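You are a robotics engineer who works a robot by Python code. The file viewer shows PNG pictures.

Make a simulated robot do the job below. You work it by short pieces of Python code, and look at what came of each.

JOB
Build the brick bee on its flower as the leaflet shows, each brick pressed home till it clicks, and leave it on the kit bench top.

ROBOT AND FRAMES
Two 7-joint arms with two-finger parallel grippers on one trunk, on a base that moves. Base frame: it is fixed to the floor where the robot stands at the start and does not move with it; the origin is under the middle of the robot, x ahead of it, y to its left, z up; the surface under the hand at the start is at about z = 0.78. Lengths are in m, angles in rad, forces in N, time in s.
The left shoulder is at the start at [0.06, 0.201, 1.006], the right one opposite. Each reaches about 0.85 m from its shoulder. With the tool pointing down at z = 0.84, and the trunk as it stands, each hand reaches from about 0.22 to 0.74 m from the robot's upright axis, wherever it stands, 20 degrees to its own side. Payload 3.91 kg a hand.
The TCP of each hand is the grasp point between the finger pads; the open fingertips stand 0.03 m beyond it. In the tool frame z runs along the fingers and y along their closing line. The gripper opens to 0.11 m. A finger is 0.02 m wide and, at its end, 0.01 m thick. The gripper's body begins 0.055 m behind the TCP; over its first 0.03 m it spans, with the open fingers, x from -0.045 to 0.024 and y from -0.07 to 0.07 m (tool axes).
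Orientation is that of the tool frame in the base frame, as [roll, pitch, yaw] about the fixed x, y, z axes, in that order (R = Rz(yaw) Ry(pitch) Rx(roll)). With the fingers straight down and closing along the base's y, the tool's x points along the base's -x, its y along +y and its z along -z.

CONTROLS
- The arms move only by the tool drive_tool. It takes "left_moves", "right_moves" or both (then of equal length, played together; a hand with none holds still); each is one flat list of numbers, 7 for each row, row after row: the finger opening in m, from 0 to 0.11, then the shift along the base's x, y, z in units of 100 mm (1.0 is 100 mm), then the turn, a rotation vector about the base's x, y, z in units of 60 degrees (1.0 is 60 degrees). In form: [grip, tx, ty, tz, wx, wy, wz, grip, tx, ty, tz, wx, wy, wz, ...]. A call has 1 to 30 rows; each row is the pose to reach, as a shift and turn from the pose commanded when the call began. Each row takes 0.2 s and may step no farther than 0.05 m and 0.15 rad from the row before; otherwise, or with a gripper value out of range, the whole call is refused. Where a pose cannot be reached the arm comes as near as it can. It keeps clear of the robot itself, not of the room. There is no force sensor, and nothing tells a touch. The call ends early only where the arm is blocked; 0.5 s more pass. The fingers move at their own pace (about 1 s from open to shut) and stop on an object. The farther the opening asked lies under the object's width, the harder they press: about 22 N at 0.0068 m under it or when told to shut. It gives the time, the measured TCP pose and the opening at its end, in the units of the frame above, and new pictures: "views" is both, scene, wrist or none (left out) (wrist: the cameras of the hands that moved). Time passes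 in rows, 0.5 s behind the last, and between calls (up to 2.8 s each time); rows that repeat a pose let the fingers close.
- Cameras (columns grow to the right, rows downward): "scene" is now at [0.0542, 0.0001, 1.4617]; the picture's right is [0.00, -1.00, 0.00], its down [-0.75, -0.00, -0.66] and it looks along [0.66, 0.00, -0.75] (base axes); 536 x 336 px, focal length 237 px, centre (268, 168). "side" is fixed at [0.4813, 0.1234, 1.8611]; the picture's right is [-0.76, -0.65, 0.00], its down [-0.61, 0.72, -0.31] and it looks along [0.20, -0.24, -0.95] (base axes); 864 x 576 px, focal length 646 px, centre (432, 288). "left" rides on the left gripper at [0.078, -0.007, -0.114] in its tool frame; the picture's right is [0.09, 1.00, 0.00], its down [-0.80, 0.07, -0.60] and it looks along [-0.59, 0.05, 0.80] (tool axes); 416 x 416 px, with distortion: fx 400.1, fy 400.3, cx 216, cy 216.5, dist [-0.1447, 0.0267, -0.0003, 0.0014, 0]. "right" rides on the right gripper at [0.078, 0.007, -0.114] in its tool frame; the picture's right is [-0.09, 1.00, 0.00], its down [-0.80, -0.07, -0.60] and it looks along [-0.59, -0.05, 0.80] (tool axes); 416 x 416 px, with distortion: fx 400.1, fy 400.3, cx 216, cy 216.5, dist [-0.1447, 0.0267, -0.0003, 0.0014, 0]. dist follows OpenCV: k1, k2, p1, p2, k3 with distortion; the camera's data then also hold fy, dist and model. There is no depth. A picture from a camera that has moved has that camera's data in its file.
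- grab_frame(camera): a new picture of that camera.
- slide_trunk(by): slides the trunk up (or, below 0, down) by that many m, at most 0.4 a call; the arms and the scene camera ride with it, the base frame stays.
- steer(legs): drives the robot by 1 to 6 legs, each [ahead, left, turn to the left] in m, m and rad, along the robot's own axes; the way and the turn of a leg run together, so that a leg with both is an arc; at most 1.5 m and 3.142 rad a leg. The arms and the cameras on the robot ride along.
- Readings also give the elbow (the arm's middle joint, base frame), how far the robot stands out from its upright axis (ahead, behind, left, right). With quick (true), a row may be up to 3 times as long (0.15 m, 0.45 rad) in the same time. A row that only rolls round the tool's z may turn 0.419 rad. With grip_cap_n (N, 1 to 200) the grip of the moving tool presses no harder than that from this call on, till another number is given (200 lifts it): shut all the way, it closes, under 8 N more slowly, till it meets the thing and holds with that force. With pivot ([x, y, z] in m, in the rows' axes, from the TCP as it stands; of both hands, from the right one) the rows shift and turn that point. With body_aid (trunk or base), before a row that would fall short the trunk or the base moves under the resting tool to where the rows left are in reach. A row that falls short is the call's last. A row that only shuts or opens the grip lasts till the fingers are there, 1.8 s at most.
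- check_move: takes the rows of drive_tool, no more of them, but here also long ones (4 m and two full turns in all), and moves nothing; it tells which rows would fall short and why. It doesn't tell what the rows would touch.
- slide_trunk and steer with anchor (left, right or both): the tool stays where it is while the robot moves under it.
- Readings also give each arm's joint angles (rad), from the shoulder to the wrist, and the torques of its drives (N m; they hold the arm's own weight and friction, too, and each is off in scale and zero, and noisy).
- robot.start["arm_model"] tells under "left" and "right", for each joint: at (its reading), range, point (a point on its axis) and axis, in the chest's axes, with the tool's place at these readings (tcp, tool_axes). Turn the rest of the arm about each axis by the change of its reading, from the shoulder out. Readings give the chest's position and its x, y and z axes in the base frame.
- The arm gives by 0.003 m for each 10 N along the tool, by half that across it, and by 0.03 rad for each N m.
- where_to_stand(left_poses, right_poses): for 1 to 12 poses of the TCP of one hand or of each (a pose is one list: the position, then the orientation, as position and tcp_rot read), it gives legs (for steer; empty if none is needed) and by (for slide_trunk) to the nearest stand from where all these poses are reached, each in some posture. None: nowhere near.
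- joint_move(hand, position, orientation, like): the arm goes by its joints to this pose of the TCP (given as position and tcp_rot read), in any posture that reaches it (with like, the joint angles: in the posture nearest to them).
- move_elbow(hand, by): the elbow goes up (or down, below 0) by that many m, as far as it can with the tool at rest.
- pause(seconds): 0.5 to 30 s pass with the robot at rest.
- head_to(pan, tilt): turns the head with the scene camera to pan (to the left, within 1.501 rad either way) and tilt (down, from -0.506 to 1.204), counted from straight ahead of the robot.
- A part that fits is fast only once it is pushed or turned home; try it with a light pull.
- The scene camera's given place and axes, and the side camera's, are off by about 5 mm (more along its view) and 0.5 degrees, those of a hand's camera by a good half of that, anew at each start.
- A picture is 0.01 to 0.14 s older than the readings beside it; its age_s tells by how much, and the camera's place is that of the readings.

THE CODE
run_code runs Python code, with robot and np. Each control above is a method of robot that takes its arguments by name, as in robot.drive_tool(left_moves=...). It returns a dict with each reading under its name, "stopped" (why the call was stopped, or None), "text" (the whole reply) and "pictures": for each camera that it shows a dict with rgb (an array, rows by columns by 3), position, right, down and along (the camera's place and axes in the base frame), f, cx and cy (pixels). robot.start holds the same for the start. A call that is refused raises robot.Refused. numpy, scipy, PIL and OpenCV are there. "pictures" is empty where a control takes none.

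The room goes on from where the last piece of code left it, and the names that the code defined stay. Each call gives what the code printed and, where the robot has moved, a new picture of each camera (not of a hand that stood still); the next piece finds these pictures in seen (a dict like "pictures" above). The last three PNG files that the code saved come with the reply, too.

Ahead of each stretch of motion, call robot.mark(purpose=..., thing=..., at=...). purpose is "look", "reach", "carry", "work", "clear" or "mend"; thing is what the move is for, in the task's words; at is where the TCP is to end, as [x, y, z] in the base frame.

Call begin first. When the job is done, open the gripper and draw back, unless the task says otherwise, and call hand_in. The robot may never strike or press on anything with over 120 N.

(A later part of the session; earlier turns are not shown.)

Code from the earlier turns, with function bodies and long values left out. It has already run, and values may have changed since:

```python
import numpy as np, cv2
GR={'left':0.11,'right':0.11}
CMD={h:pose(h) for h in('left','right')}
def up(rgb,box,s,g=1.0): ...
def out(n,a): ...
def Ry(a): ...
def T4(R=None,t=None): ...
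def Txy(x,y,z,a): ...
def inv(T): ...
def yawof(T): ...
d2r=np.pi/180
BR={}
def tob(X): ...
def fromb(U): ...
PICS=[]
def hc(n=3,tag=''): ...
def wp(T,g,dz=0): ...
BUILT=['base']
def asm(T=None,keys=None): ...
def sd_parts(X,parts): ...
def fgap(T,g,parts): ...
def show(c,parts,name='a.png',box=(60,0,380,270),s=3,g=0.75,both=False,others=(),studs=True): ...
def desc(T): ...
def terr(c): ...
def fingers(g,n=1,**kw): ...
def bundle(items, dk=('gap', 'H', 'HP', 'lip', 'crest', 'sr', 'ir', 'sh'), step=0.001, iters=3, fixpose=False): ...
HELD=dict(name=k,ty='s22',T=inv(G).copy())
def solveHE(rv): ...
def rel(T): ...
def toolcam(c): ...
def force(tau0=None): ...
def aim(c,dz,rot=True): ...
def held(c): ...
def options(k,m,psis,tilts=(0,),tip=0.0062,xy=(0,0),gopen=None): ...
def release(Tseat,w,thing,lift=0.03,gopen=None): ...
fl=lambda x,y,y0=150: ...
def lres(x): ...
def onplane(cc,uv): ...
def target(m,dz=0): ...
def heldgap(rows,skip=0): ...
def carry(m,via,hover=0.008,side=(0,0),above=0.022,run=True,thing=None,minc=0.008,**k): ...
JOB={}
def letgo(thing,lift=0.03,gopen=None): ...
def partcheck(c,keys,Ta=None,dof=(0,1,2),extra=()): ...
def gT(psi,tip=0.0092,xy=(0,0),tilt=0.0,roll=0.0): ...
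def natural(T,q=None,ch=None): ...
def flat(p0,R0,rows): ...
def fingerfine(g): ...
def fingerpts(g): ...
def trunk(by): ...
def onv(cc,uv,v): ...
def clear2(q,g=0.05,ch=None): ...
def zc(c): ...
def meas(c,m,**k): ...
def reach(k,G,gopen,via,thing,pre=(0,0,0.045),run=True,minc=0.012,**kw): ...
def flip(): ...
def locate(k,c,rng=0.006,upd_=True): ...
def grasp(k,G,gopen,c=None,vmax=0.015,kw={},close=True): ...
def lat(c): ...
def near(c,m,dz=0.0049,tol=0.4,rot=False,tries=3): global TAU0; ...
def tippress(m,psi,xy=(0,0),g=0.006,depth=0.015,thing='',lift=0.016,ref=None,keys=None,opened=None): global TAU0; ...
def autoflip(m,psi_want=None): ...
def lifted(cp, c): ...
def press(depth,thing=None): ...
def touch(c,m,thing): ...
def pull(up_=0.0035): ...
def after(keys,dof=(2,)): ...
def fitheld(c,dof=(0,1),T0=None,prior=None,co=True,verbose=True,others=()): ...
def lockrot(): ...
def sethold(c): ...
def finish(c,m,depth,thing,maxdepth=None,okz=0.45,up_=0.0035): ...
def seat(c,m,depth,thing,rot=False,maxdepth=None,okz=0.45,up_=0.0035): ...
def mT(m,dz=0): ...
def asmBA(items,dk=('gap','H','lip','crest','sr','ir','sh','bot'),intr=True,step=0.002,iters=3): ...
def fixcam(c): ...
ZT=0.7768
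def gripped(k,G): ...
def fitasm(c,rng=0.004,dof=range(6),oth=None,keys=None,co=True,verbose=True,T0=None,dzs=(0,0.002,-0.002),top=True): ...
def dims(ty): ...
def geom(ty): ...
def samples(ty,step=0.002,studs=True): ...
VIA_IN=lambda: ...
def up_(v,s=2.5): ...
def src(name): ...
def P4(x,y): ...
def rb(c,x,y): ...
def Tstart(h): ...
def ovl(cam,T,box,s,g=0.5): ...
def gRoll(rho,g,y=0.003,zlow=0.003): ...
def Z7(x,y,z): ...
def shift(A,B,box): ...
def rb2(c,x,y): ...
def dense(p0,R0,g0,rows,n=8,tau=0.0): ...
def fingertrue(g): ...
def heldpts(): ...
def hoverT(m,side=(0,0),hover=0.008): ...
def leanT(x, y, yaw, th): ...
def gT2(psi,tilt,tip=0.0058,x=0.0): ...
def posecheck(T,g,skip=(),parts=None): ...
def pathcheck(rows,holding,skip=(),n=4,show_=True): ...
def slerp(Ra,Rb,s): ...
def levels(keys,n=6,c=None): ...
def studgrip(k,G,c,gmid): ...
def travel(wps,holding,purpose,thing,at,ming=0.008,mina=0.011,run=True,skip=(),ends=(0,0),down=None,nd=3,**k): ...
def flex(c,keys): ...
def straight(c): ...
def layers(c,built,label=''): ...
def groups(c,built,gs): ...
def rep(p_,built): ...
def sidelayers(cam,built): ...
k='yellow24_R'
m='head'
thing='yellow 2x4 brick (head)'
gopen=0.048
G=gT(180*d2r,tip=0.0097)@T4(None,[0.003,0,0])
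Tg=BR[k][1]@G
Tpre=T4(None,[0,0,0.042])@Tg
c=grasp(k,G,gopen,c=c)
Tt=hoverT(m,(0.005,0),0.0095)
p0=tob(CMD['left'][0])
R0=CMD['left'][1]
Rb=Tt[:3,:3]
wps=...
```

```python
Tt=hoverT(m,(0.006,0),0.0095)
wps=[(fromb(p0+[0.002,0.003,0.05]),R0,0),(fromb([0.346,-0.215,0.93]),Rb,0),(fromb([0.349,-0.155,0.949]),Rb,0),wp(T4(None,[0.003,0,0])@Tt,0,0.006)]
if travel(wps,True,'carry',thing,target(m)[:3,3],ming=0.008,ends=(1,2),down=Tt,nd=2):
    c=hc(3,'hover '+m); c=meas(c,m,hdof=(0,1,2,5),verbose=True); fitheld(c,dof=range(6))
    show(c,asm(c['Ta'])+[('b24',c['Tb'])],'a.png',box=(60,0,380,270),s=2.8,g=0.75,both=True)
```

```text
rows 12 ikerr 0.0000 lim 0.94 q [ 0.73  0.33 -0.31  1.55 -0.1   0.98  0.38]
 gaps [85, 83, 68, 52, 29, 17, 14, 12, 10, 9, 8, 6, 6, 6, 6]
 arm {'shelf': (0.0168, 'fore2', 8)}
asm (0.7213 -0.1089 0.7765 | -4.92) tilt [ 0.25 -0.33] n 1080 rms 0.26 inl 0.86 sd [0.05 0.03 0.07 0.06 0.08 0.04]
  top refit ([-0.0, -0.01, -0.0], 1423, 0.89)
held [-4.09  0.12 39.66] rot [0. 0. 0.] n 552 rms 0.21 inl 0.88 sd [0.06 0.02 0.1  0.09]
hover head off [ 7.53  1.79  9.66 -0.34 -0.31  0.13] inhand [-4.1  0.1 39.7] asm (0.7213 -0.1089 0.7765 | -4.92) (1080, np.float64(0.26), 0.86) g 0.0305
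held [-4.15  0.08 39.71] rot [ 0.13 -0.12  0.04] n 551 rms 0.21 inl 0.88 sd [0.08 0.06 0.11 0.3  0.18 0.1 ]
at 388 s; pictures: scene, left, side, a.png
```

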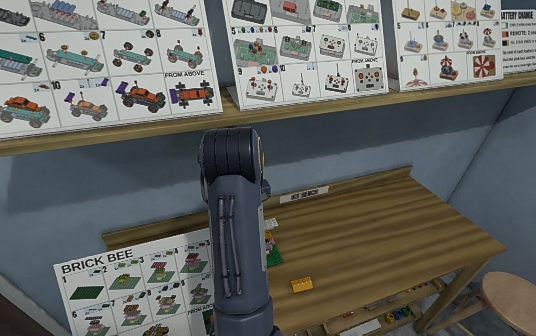

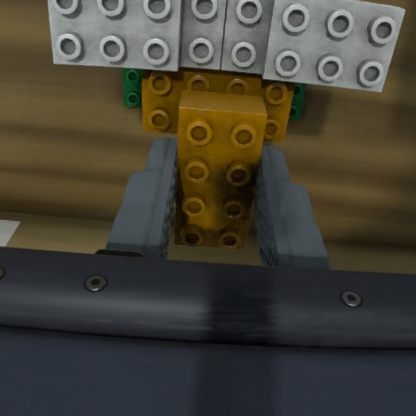

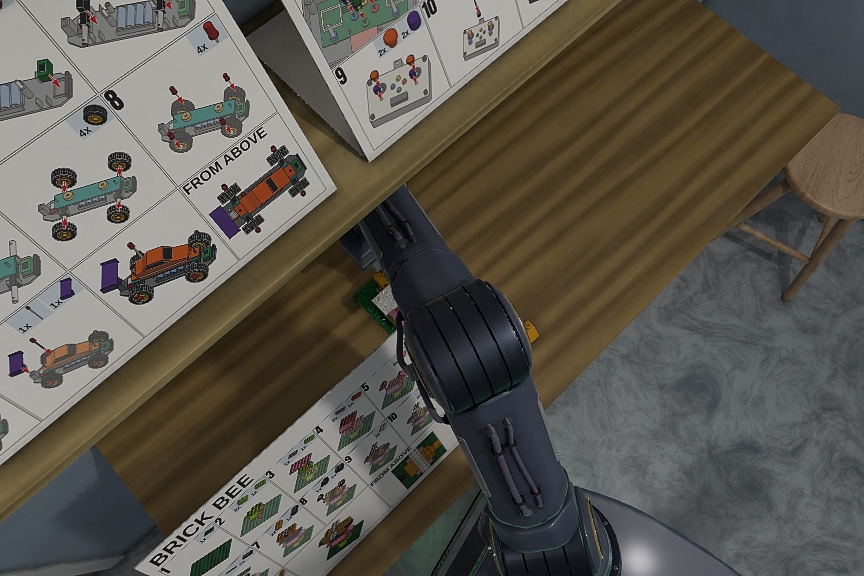

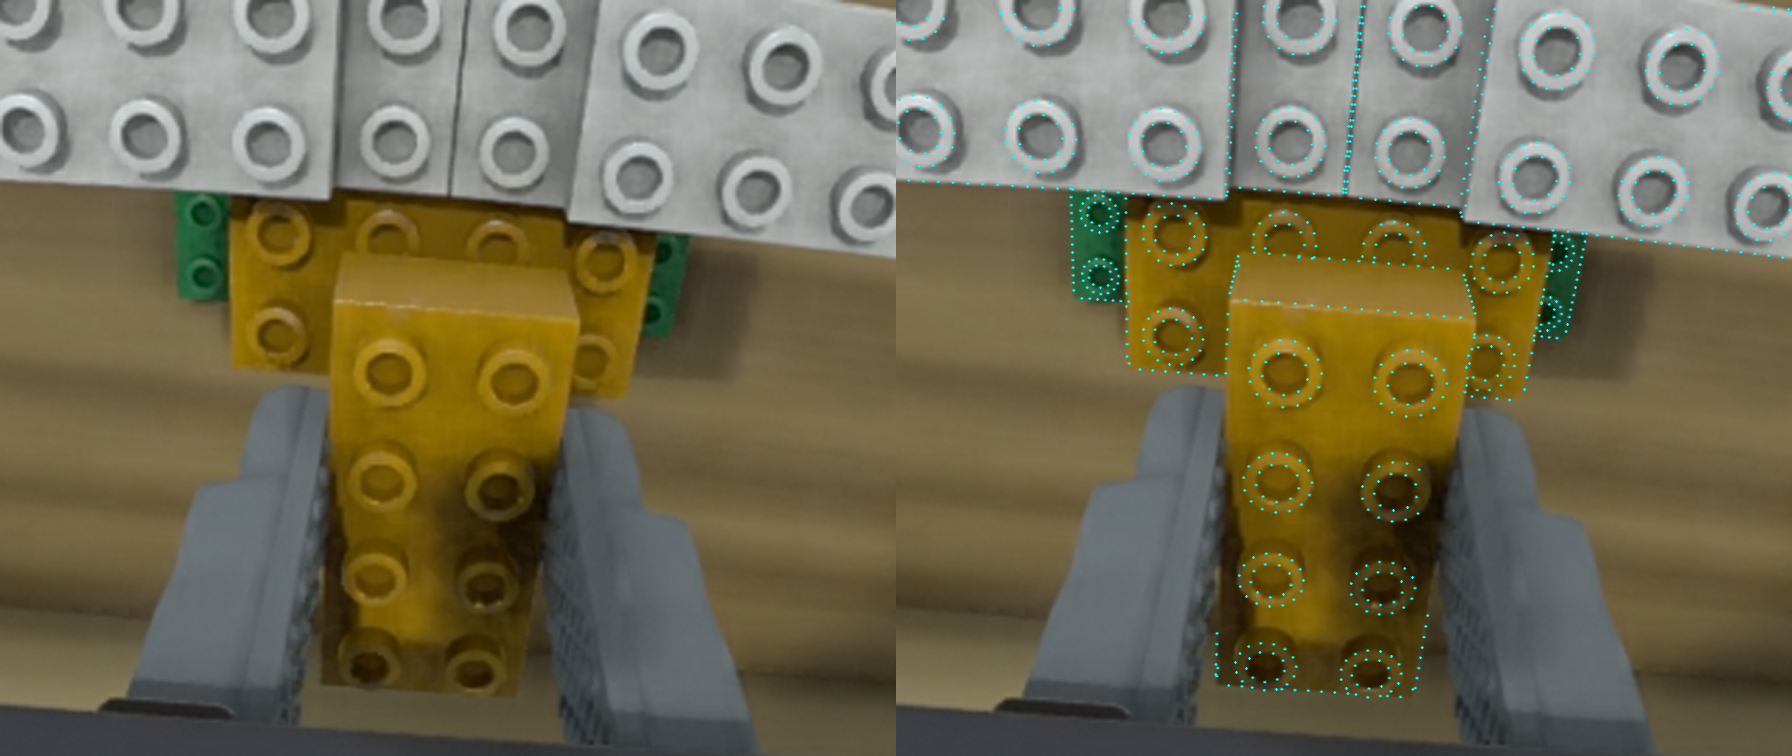

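```python
Th=HELD['T'].copy(); Th[2,3]=0.0396; Th[0,3]=-0.00405; HELD['T']=Th; HELD['zs']=[0.0396]*2; HELD['lock']=False
c=meas(c,m)
c=near(c,m)
c,ok=touch(c,m,thing)
```

```text
hover head off [ 7.5   1.78  9.73 -0.34 -0.31  0.13] inhand [-4.1  0.1 39.6] asm (0.7213 -0.1089 0.7765 | -4.92) (1080, np.float64(0.26), 0.86) g 0.0305
near head off [-0.26  0.07  3.98 -0.37 -0.27  0.22] inhand [-4.   0.1 39.6] asm (0.7222 -0.1099 0.7772 | -5.04) (1297, np.float64(0.28), 0.79) g 0.0305
touch head off [ 0.1  -0.06  3.08 -0.35 -0.34 -0.08] inhand [-4.   0.1 39.6] asm (0.7225 -0.1088 0.7764 | -5.07) (1283, np.float64(0.28), 0.79) g 0.0305
  F [-0.5  1.3  5.1] zc 3.23
at 390 s; pictures: scene, left, side
```

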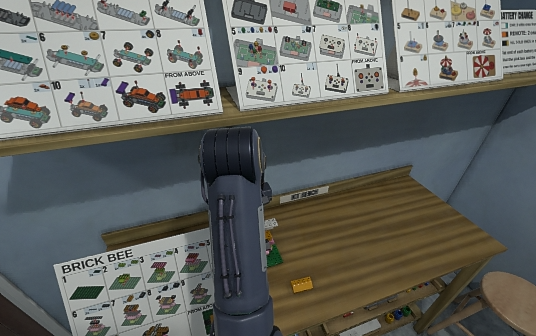

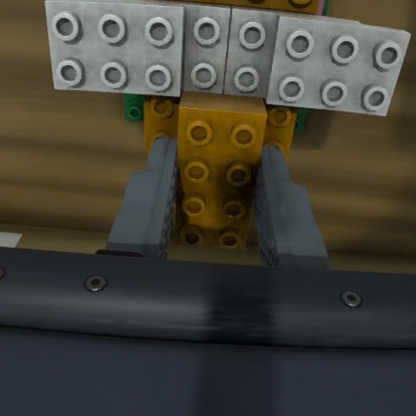

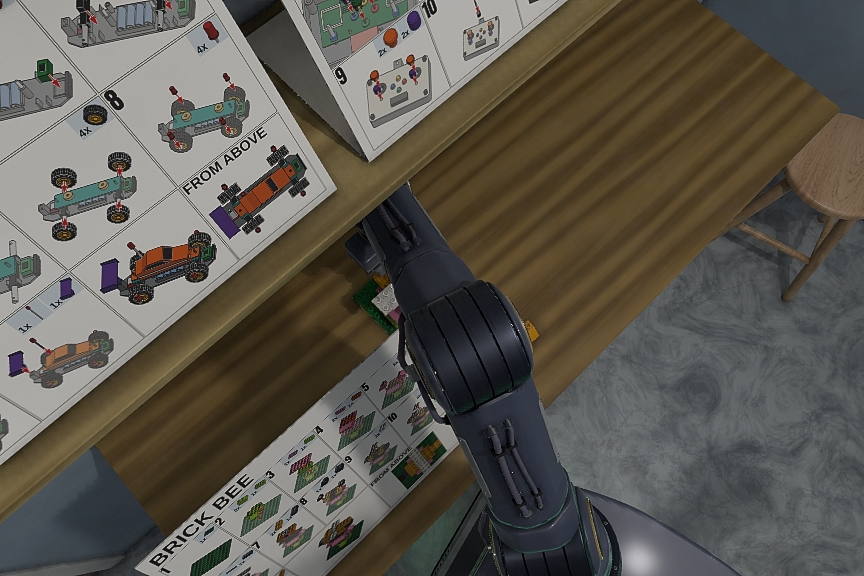

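```python
c['hty']='b24'; layers(c,BUILT)
c=press(0.0102,thing); c['hty']='b24'; layers(c,BUILT); fitheld(c,dof=range(6))
```

```text
touch head   rigid tilt [ 0.22 -0.32] top [0.27 0.09] low [-0.24 -0.06] | top vs low at joint [ 0.85 -0.71  0.44 -0.2   0.5  -0.17] n 1807 186 inl 0.80 0.74 sd [0.23 0.69]
press head off [ 0.2  -0.12 -0.13 -0.17 -0.82 -0.1 ] inhand [-4.1  0.1 39.6] asm (0.7206 -0.1084 0.7777 | -5.07) (1293, np.float64(0.29), 0.8) g 0.0305
  zc 0.18  tool over seat 39.41
  depth 0.0102 F [-1.5  2.2 20.6] travel since touch 3.21
press head   rigid tilt [ 0.36 -0.22] top [0.64 0.19] low [ 0.5  -0.23] | top vs low at joint [-0.23 -0.28 -0.43 -0.43  0.1  -0.3 ] n 1842 158 inl 0.82 0.78 sd [0.25 0.83]
held [-4.42  0.46 39.92] rot [-0.81 -0.36 -0.1 ] n 551 rms 0.25 inl 0.82 sd [0.14 0.09 0.17 0.43 0.28 0.13]
at 392 s; pictures: scene, left, side
```

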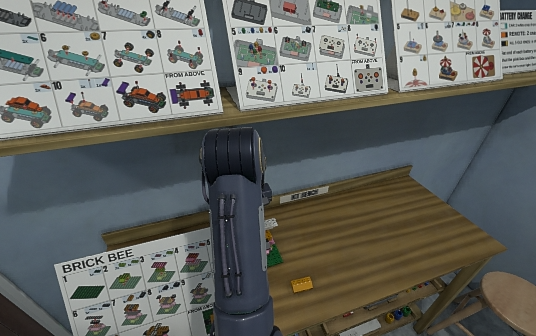

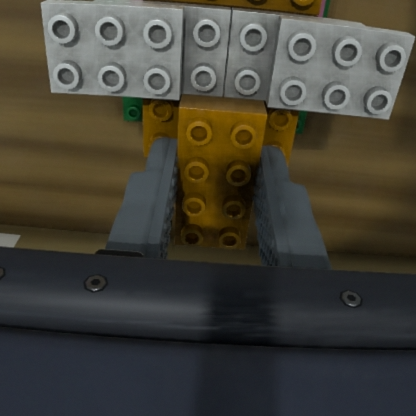

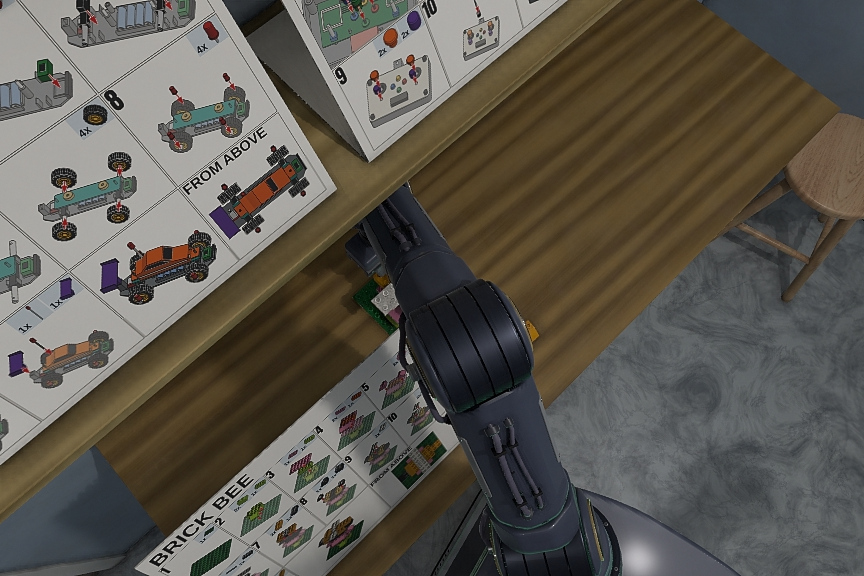

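```python
Ts=JOB['Tseat'].copy(); Bc=Ts@HELD['T']; Ts2=Bc@T4(Ry(0.3*d2r),[0,0,0])@inv(HELD['T'])
print(rel(inv(Ts)@Ts2))
JOB['Tseat']=Ts2; c=press(0.0118,thing); JOB['Tseat']=Ts
c['hty']='b24'; layers(c,BUILT); fitheld(c,dof=range(6)); print(terr(c))
```

```text
[-0.21  0.   -0.02  0.    0.3  -0.  ]
press head off [ 0.37 -0.18 -0.74 -0.13 -0.35 -0.16] inhand [-4.2  0.1 39.6] asm (0.7211 -0.1095 0.7771 | -5.04) (1295, np.float64(0.31), 0.78) g 0.0305
  zc -0.16  tool over seat 38.83
  depth 0.0118 F [-1.7  2.5 23.4] travel since touch 3.82
press head   rigid tilt [ 0.42 -0.19] top [0.72 0.3 ] low [ 0.27 -0.24] | top vs low at joint [ 0.19 -0.29 -0.12 -0.57  0.4  -0.27] n 1839 174 inl 0.82 0.70 sd [0.2  0.67]
held [-4.21  0.33 39.59] rot [-0.58 -0.02 -0.06] n 551 rms 0.24 inl 0.79 sd [0.13 0.1  0.16 0.46 0.26 0.13]
(array([-0. ,  0.2, 10.5]), array([ 0.01, -0.21,  0.15]))
at 393 s; pictures: scene, side
```

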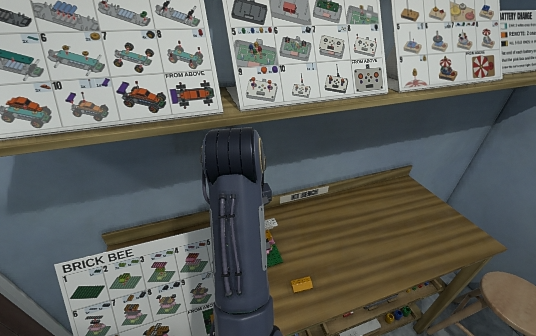

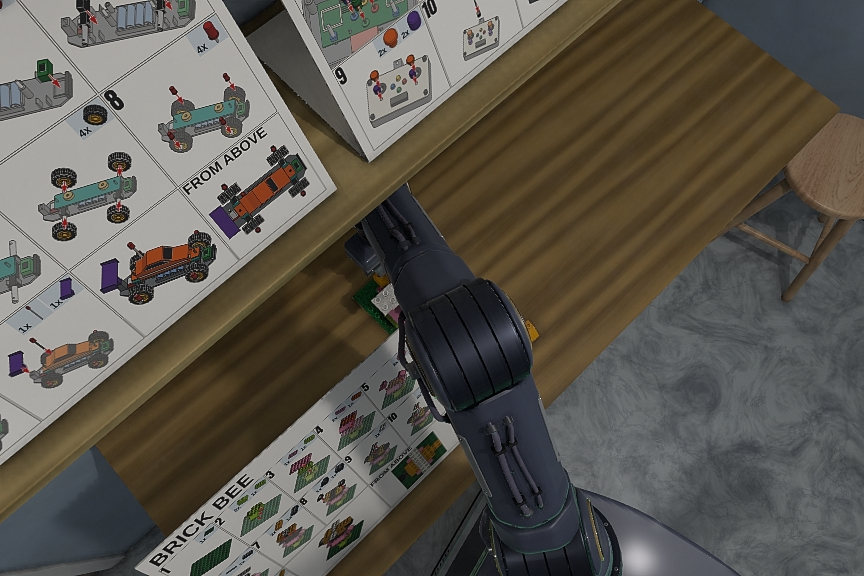

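```python
c=pull(0.0028); c['hty']='b24'; layers(c,BUILT)
print(posecheck(T4(None,[0,0,0.028])@JOB['Trel'],0.046))
if JOB['held']:
    letgo(thing,lift=0.028,gopen=0.05)
    c=levels(['head','w4','w3','w2','w1','y2'],n=6); layers(c,BUILT)
    show(c,asm(c['Ta']),'a.png',box=(60,0,380,270),s=2.8,g=0.75,both=True)
```

```text
pull head off [ 0.37 -0.11 -0.72 -0.09 -0.41 -0.04] inhand [-4.2  0.1 39.6] asm (0.7207 -0.1082 0.7807 | -5.07) (1295, np.float64(0.3), 0.78) g 0.0305
  zc -0.13  tool over seat 38.85
  hand rose over the bench [ 0.8 -0.5  3.9] 0.97 holds
pull head    rigid tilt [ 0.56 -0.21] top [0.8  0.26] low [ 0.44 -0.22] | top vs low at joint [ 0.1  -0.34 -0.09 -0.5   0.31 -0.25] n 1840 174 inl 0.81 0.68 sd [0.25 0.84]
('W -5 e0.000 q7 0.40', {'shelf': (15, 'fore2')}, 'hand 105 finger 20.8 tipz 148.8')
asm (0.7213 -0.1079 0.7776 | -5.18) tilt [ 0.52 -0.29] n 1676 rms 0.27 inl 0.82 sd [0.05 0.03 0.07 0.06 0.07 0.04]
  top refit ([-0.0, -0.0, -0.0], 2341, 0.82)
edges ['head 0.04 (280)', 'w4 0.11 (307)', 'w3 0.61 (175)', 'w2 -0.35 (213)', 'w1 -0.47 (101)', 'y2 -0.47 (108)']
studs ['head -0.33 (472)', 'w4 -0.05 (354)', 'w3 -0.18 (354)', 'w2 -0.02 (118)', 'w1 -0.34 (118)', 'y2 -0.46 (236)']
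levels       rigid tilt [ 0.52 -0.29] top [0.78 0.05] low [-0.26  0.04] | top vs low at joint [ 1.09 -0.69  0.72 -0.1   1.03 -0.12] n 2339 259 inl 0.83 0.78 sd [0.31 0.77]
at 396 s; pictures: scene, left, side, a.png
```

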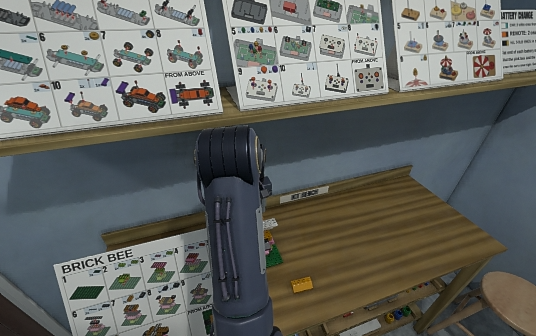

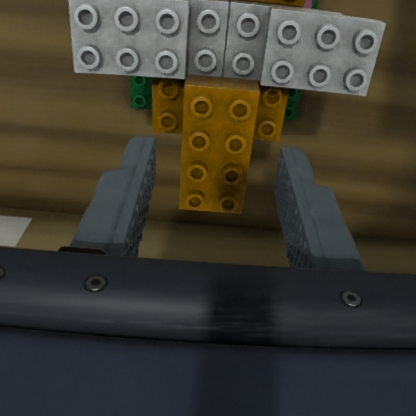

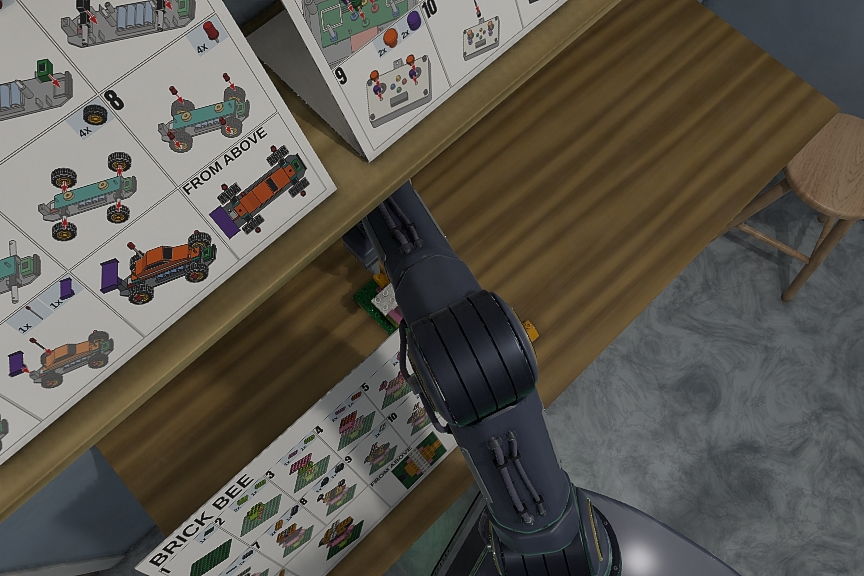

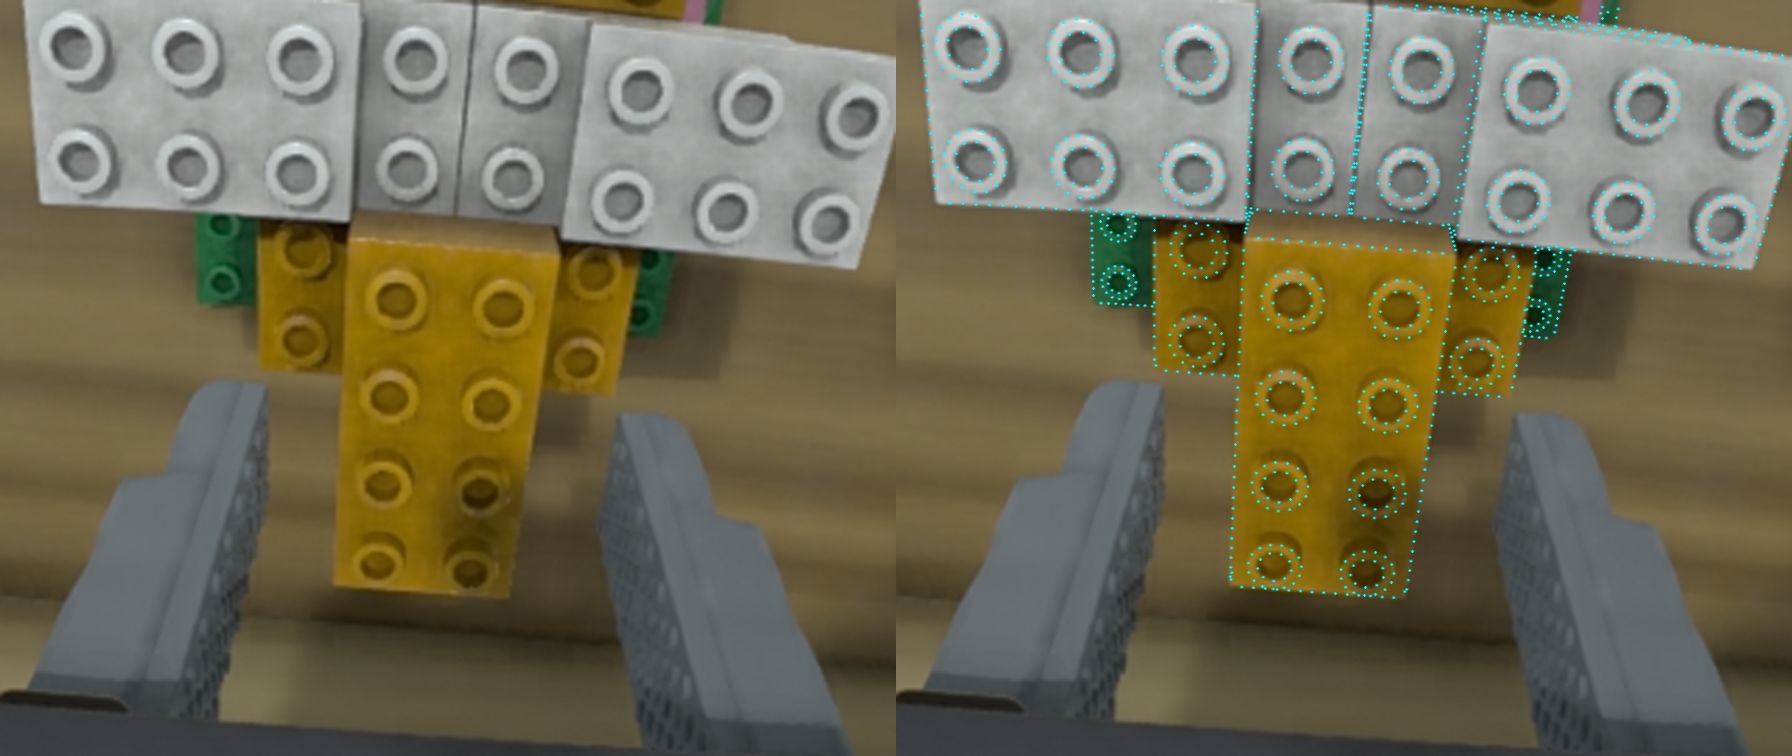

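```python
k='yellowslope4'; m='back'; thing='yellow slope (back)'; gopen=0.08
BR[k][1]=Txy(0.5358,-0.1795,ZT,-100.6*d2r)
G=gT(90*d2r,tip=0.0088,xy=(0,0.002)); Tg=BR[k][1]@G; print(tob(Tg[:3,3]),posecheck(Tg,gopen,[k]))
Tpre=T4(None,[0,0,0.042])@Tg; R0=CMD['left'][1]; Rb=Tg[:3,:3]; p0=tob(CMD['left'][0]); print(p0, GR['left'])
wps=[(fromb([0.265,-0.105,0.963]),slerp(R0,Rb,0.3),0.06),(fromb([0.18,-0.15,0.935]),slerp(R0,Rb,0.7),gopen),(fromb([0.125,-0.168,0.89]),Rb,gopen),wp(Tpre,gopen)]
if travel(wps,False,'reach',thing,Tg[:3,3],ming=0.009):
    c=hc(3,'pre '+k); print(terr(c)); locate(k,c)
    show(c,[tuple(BR[k])],'a.png',box=(120,40,320,200),s=4.2,g=0.8,both=True)
```

```text
[ 0.1115 -0.1683  0.8156] ('W -11 e0.000 q7 1.10', {}, 'hand 49 finger 79.4 tipz 5.4')
[ 0.3307 -0.0773  0.959 ] 0.05
rows 10 ikerr 0.0000 lim 0.49 q [ 0.26  0.35 -0.25  2.17 -0.47  0.52  1.17]
 gaps [10, 11, 12, 14, 13, 12, 15, 21, 34, 24, 24, 24, 24]
 arm {'shelf': (0.0155, 'fore2', 0)}
(array([ 0.4, -0.3,  0.3]), array([0.08, 0.2 , 0.12]))
yellowslope4 moved [ 0.6 -1.1] 0.3 (0.5364 -0.1806 0.7768 | -100.28) n 338 rms 0.27 inl 0.80 | z free (0.5363 -0.1806 0.7769 | -100.31) 0.21 0.81 sdz 0.13
at 399 s; pictures: scene, left, side, a.png
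```

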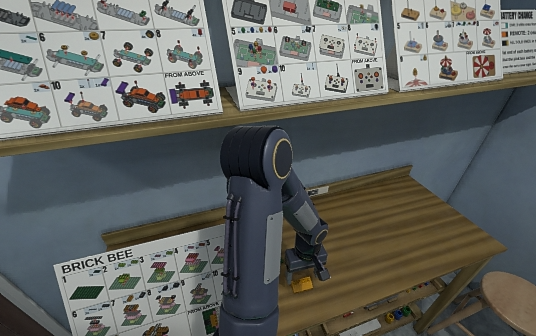

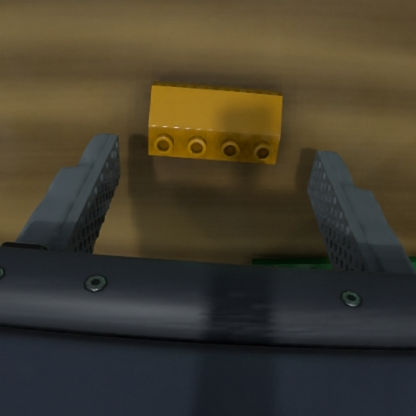

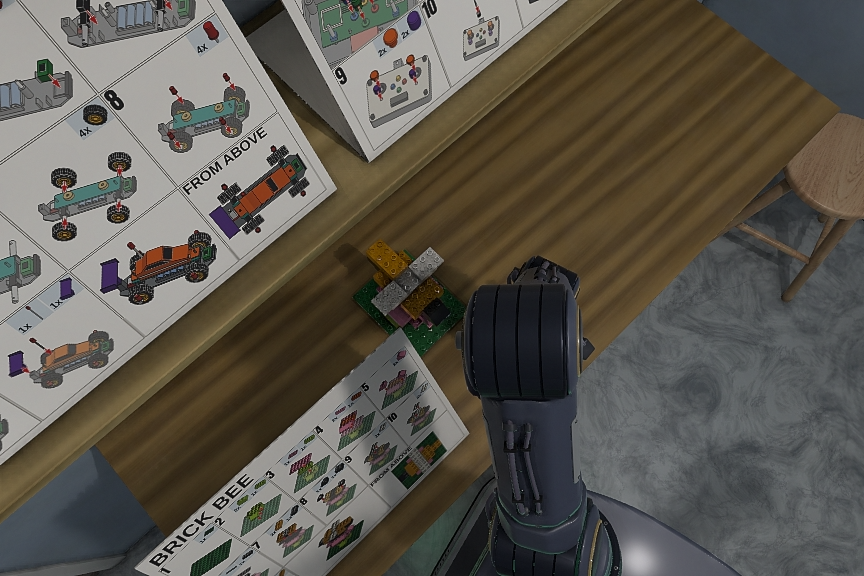

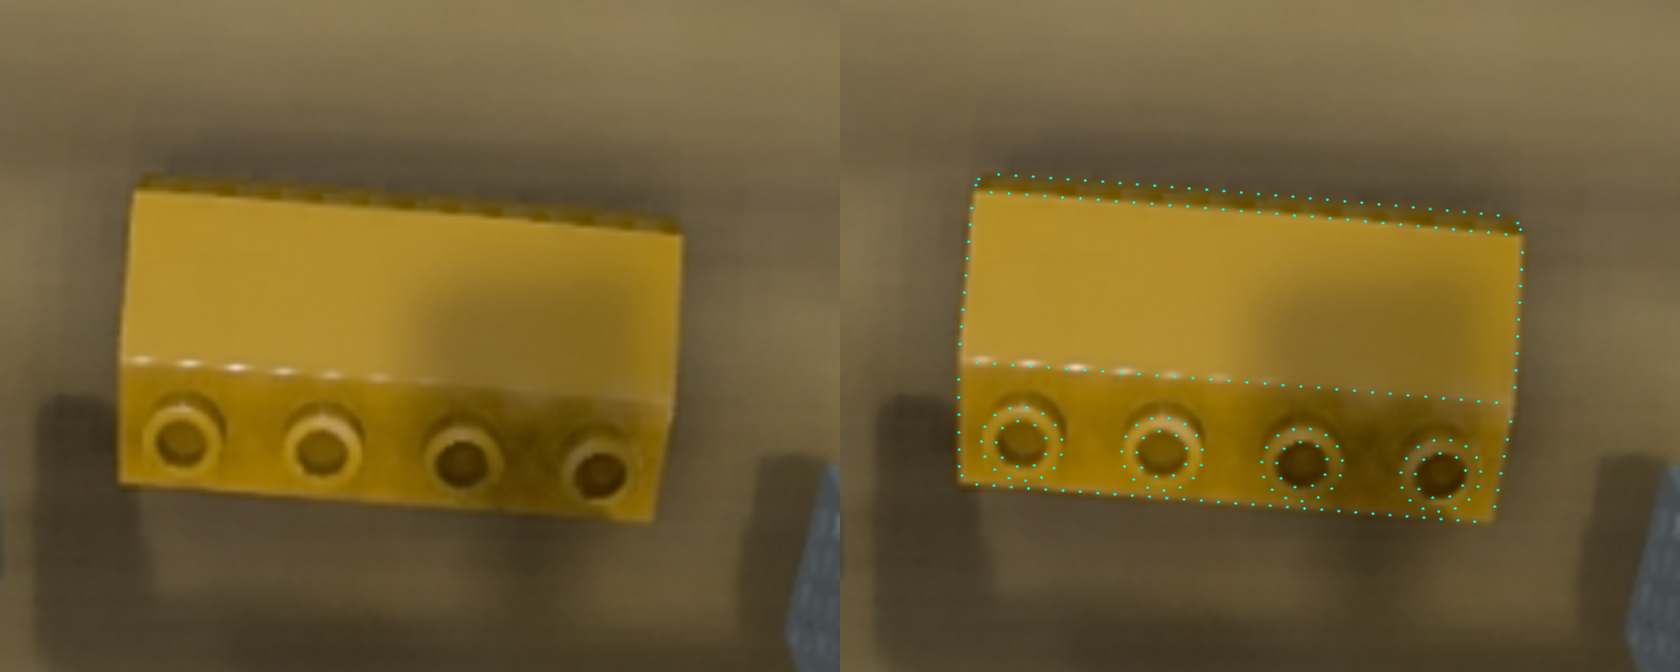

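```python
G=gT(90*d2r,tip=0.0068,xy=(0,0.002))
c=grasp(k,G,gopen,c=c); cgr=PICS[-1]
Tt=hoverT(m,(-0.006,0),0.0095); print(tob(Tt[:3,3]),posecheck(Tt,0.063))
p0=tob(CMD['left'][0]); R0=CMD['left'][1]; Rb=Tt[:3,:3]
wps=[(fromb(p0+[0.004,0.003,0.05]),R0,0),(fromb([0.16,-0.135,0.93]),Rb,0),(fromb([0.205,-0.095,0.951]),Rb,0),wp(T4(None,[-0.003,0,0])@Tt,0,0.008)]
travel(wps,True,'carry',thing,target(m)[:3,3],ming=0.008,ends=(1,1),down=Tt,nd=2,run=False)
```

```text
width 0.0627 terr (array([-0.9,  0. ,  0.5]), array([0.19, 0.06, 0.03]))
planned [ 2.  -0.  36.8] seen [ 1.33  0.02 36.36] rms 0.28 inl 0.93 [0.1  0.05 0.17 0.14] table z 0.7775
held [ 1.39 -0.09 36.29] rot [0.39 0.05 0.23] n 444 rms 0.28 inl 0.93 sd [0.13 0.12 0.17 0.79 0.54 0.46]
[ 0.2491 -0.0783  0.9379] ('W -5 e0.000 q7 0.60', {'leaflet': (24, 'hand')}, 'hand 77 finger 8.1 tipz 127.7')
rows 11 ikerr 0.0000 lim 0.49 q [ 0.59  0.16 -0.32  1.88 -0.22  0.85  0.57]
 gaps [78, 75, 60, 45, 30, 23, 14, 10, 9, 8, 6, 6, 6, 6]
 arm {'leaflet': (0.0228, 'hand', 8)}
NOT RUN
at 402 s; pictures: scene, left, side
```

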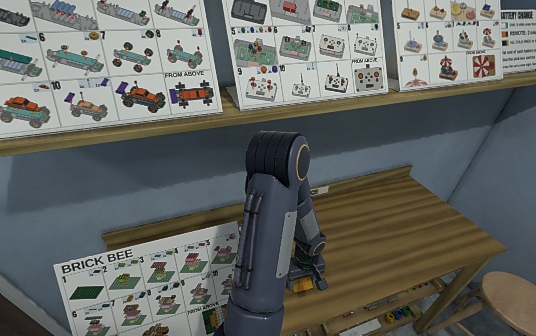

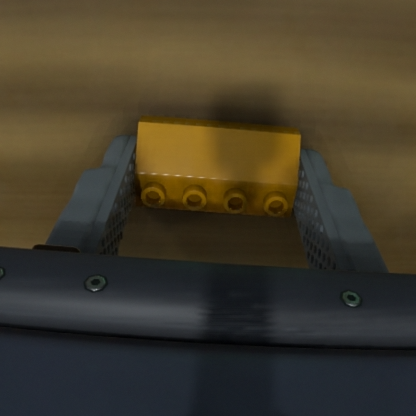

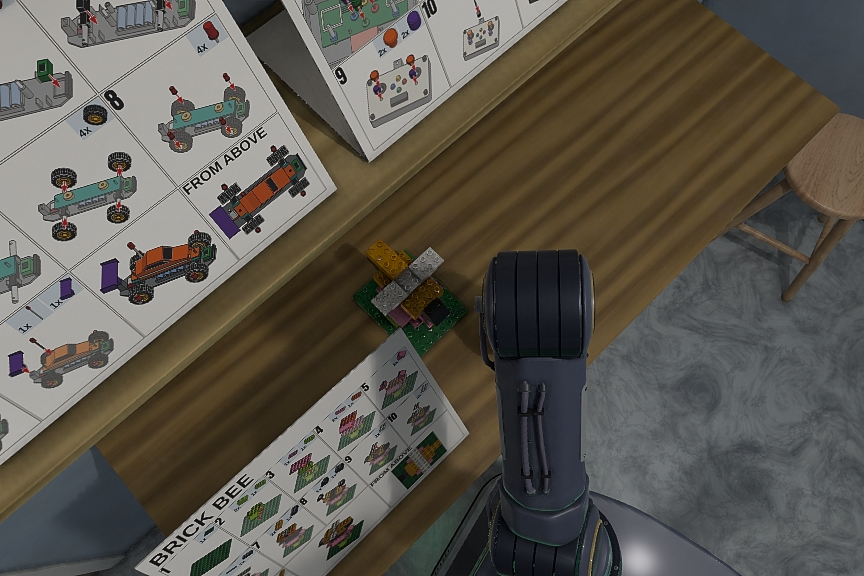

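```python
if travel(wps,True,'carry',thing,target(m)[:3,3],ming=0.008,ends=(1,2),down=Tt,nd=2):
    c=hc(3,'hover '+m); c=meas(c,m,hdof=(0,1,2,5),verbose=True); fitheld(c,dof=range(6)); c['hty']='s24'; layers(c,BUILT)
    show(c,asm(c['Ta'])+[('s24',c['Tb'])],'a.png',box=(60,0,380,270),s=2.8,g=0.75,both=True)
```

```text
rows 11 ikerr 0.0000 lim 0.49 q [ 0.59  0.16 -0.32  1.88 -0.22  0.85  0.57]
 gaps [78, 75, 60, 45, 30, 23, 14, 10, 9, 8, 6, 6, 6, 6]
 arm {'leaflet': (0.0228, 'hand', 8)}
asm (0.7203 -0.1095 0.7771 | -5.01) tilt [ 0.57 -0.15] n 1758 rms 0.24 inl 0.82 sd [0.04 0.03 0.09 0.04 0.05 0.05]
  top refit ([0.02, -0.01, 0.01], 962, 0.75)
held [ 1.23  0.08 36.68] rot [ 0.    0.   -0.02] n 445 rms 0.25 inl 0.90 sd [0.08 0.04 0.14 0.11]
hover back off [-0.07 -6.38  8.66  0.63 -0.23  0.21] inhand [ 1.2  0.1 36.7] asm (0.7203 -0.1095 0.7771 | -5.01) (1758, np.float64(0.24), 0.82) g 0.0627
held [ 1.44  0.06 36.77] rot [0.07 1.09 0.03] n 440 rms 0.21 inl 0.90 sd [0.08 0.09 0.12 0.55 0.36 0.34]
hover back   rigid tilt [ 0.57 -0.15] top [0.96 0.42] low [ 0.35 -0.18] | top vs low at joint [-0.09 -0.41  0.29 -0.65  0.56 -0.2 ] n 968 1745 inl 0.75 0.84 sd [0.08 0.13]
at 404 s; pictures: scene, left, side, a.png
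```

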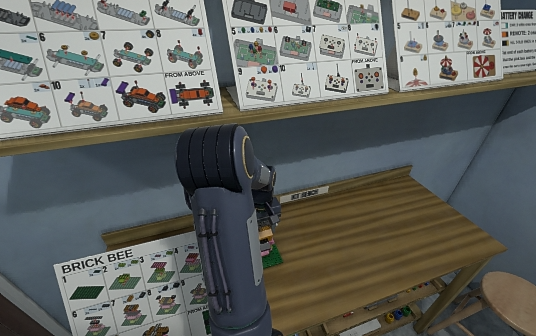

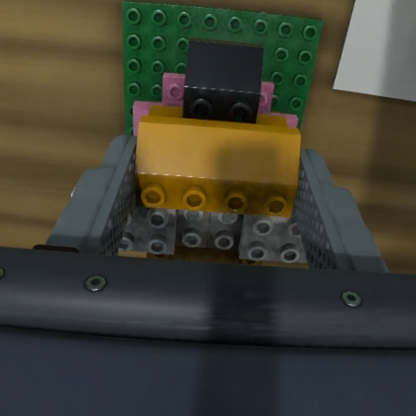

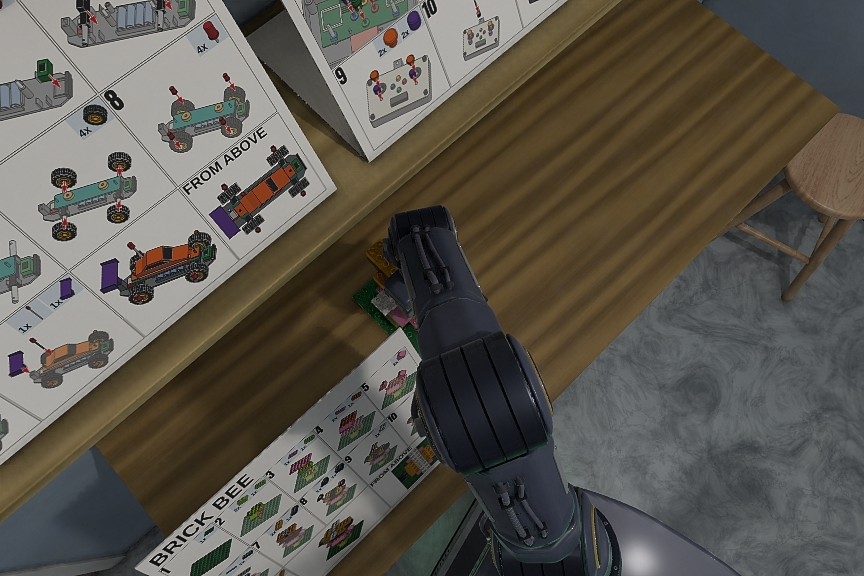

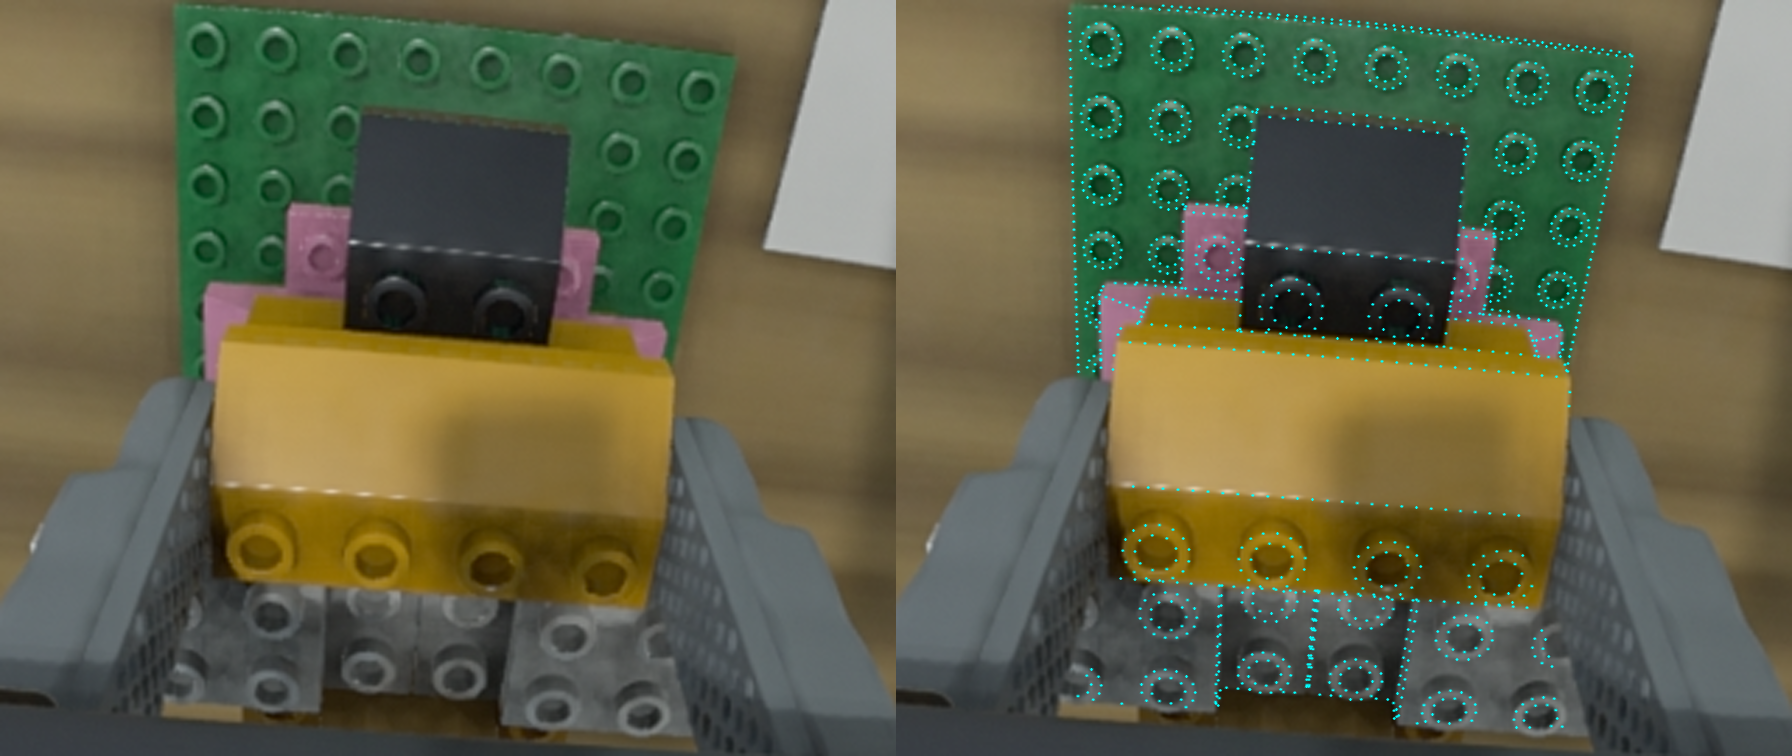

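```python
Th=HELD['T'].copy(); Th[2,3]=0.0366; Th[0,3]=0.00125; HELD['T']=Th; HELD['zs']=[0.0366]*2; HELD['lock']=False
c=meas(c,m)
c=near(c,m)
c,ok=touch(c,m,thing); c['hty']='s24'; layers(c,BUILT)
```

```text
hover back off [-0.06 -6.42  8.74  0.63 -0.23  0.22] inhand [ 1.3  0.1 36.6] asm (0.7203 -0.1095 0.7771 | -5.01) (1759, np.float64(0.24), 0.82) g 0.0627
near back off [-0.03  0.28  4.19  0.49 -0.19 -0.23] inhand [ 1.3  0.1 36.6] asm (0.7203 -0.1096 0.7774 | -5.06) (1712, np.float64(0.26), 0.8) g 0.0627
touch back off [-0.06  0.36  2.89  0.43 -0.17  0.09] inhand [ 1.3  0.1 36.6] asm (0.7195 -0.1083 0.7762 | -5.05) (1713, np.float64(0.25), 0.81) g 0.0627
  F [-0.3 -0.3  4.6] zc 3.51
touch back   rigid tilt [ 0.64 -0.25] top [1.05 0.3 ] low [ 0.44 -0.33] | top vs low at joint [ 0.08 -0.29  0.17 -0.68  0.55 -0.2 ] n 1076 1590 inl 0.70 0.88 sd [0.08 0.11]
at 406 s; pictures: scene, left, side
```

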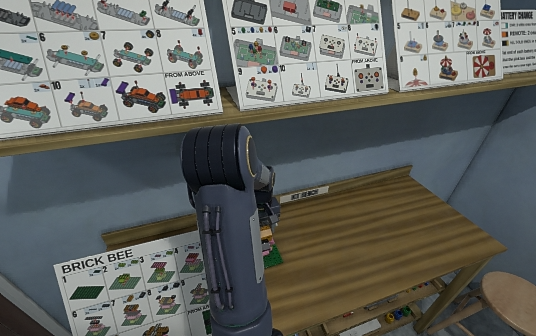

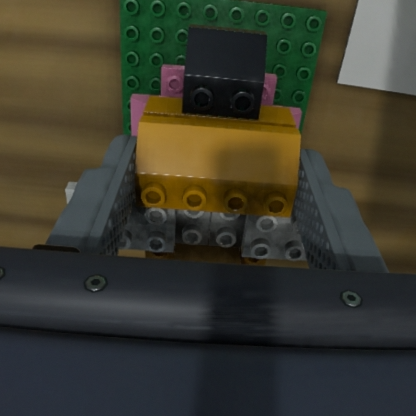

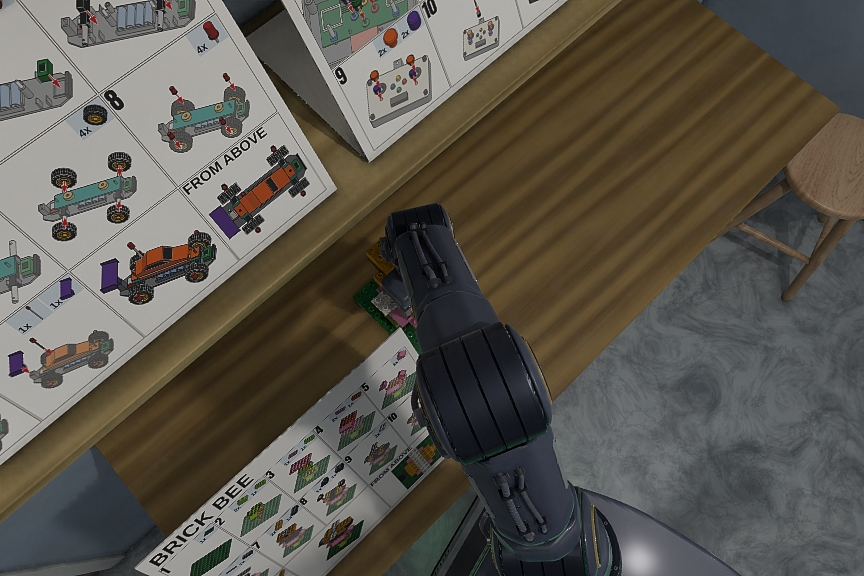

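```python
c=press(0.012,thing); c['hty']='s24'; layers(c,BUILT); fitheld(c,dof=range(6))
box=(120,70,320,230)
out('a.png',np.hstack([up(JOB['touch']['rgb'],box,4.4,0.8),up(c['rgb'],box,4.4,0.8)]))
```

```text
press back off [-0.04  0.56 -1.01  0.53 -0.23 -0.03] inhand [ 1.1  0.1 36.6] asm (0.7203 -0.1104 0.7775 | -4.99) (1672, np.float64(0.24), 0.81) g 0.063
  zc -0.07  tool over seat 35.60
  depth 0.012 F [-3.4  1.8 26.3] travel since touch 3.90
press back   rigid tilt [ 0.35 -0.11] top [0.53 0.48] low [ 0.14 -0.18] | top vs low at joint [ 0.14 -0.32  0.04 -0.69  0.33 -0.19] n 1004 1588 inl 0.71 0.89 sd [0.07 0.11]
held [ 1.81  0.21 36.25] rot [-0.48  2.06 -0.2 ] n 438 rms 0.21 inl 0.78 sd [0.11 0.09 0.13 0.59 0.42 0.36]
at 407 s; pictures: scene, left, side, a.png
```

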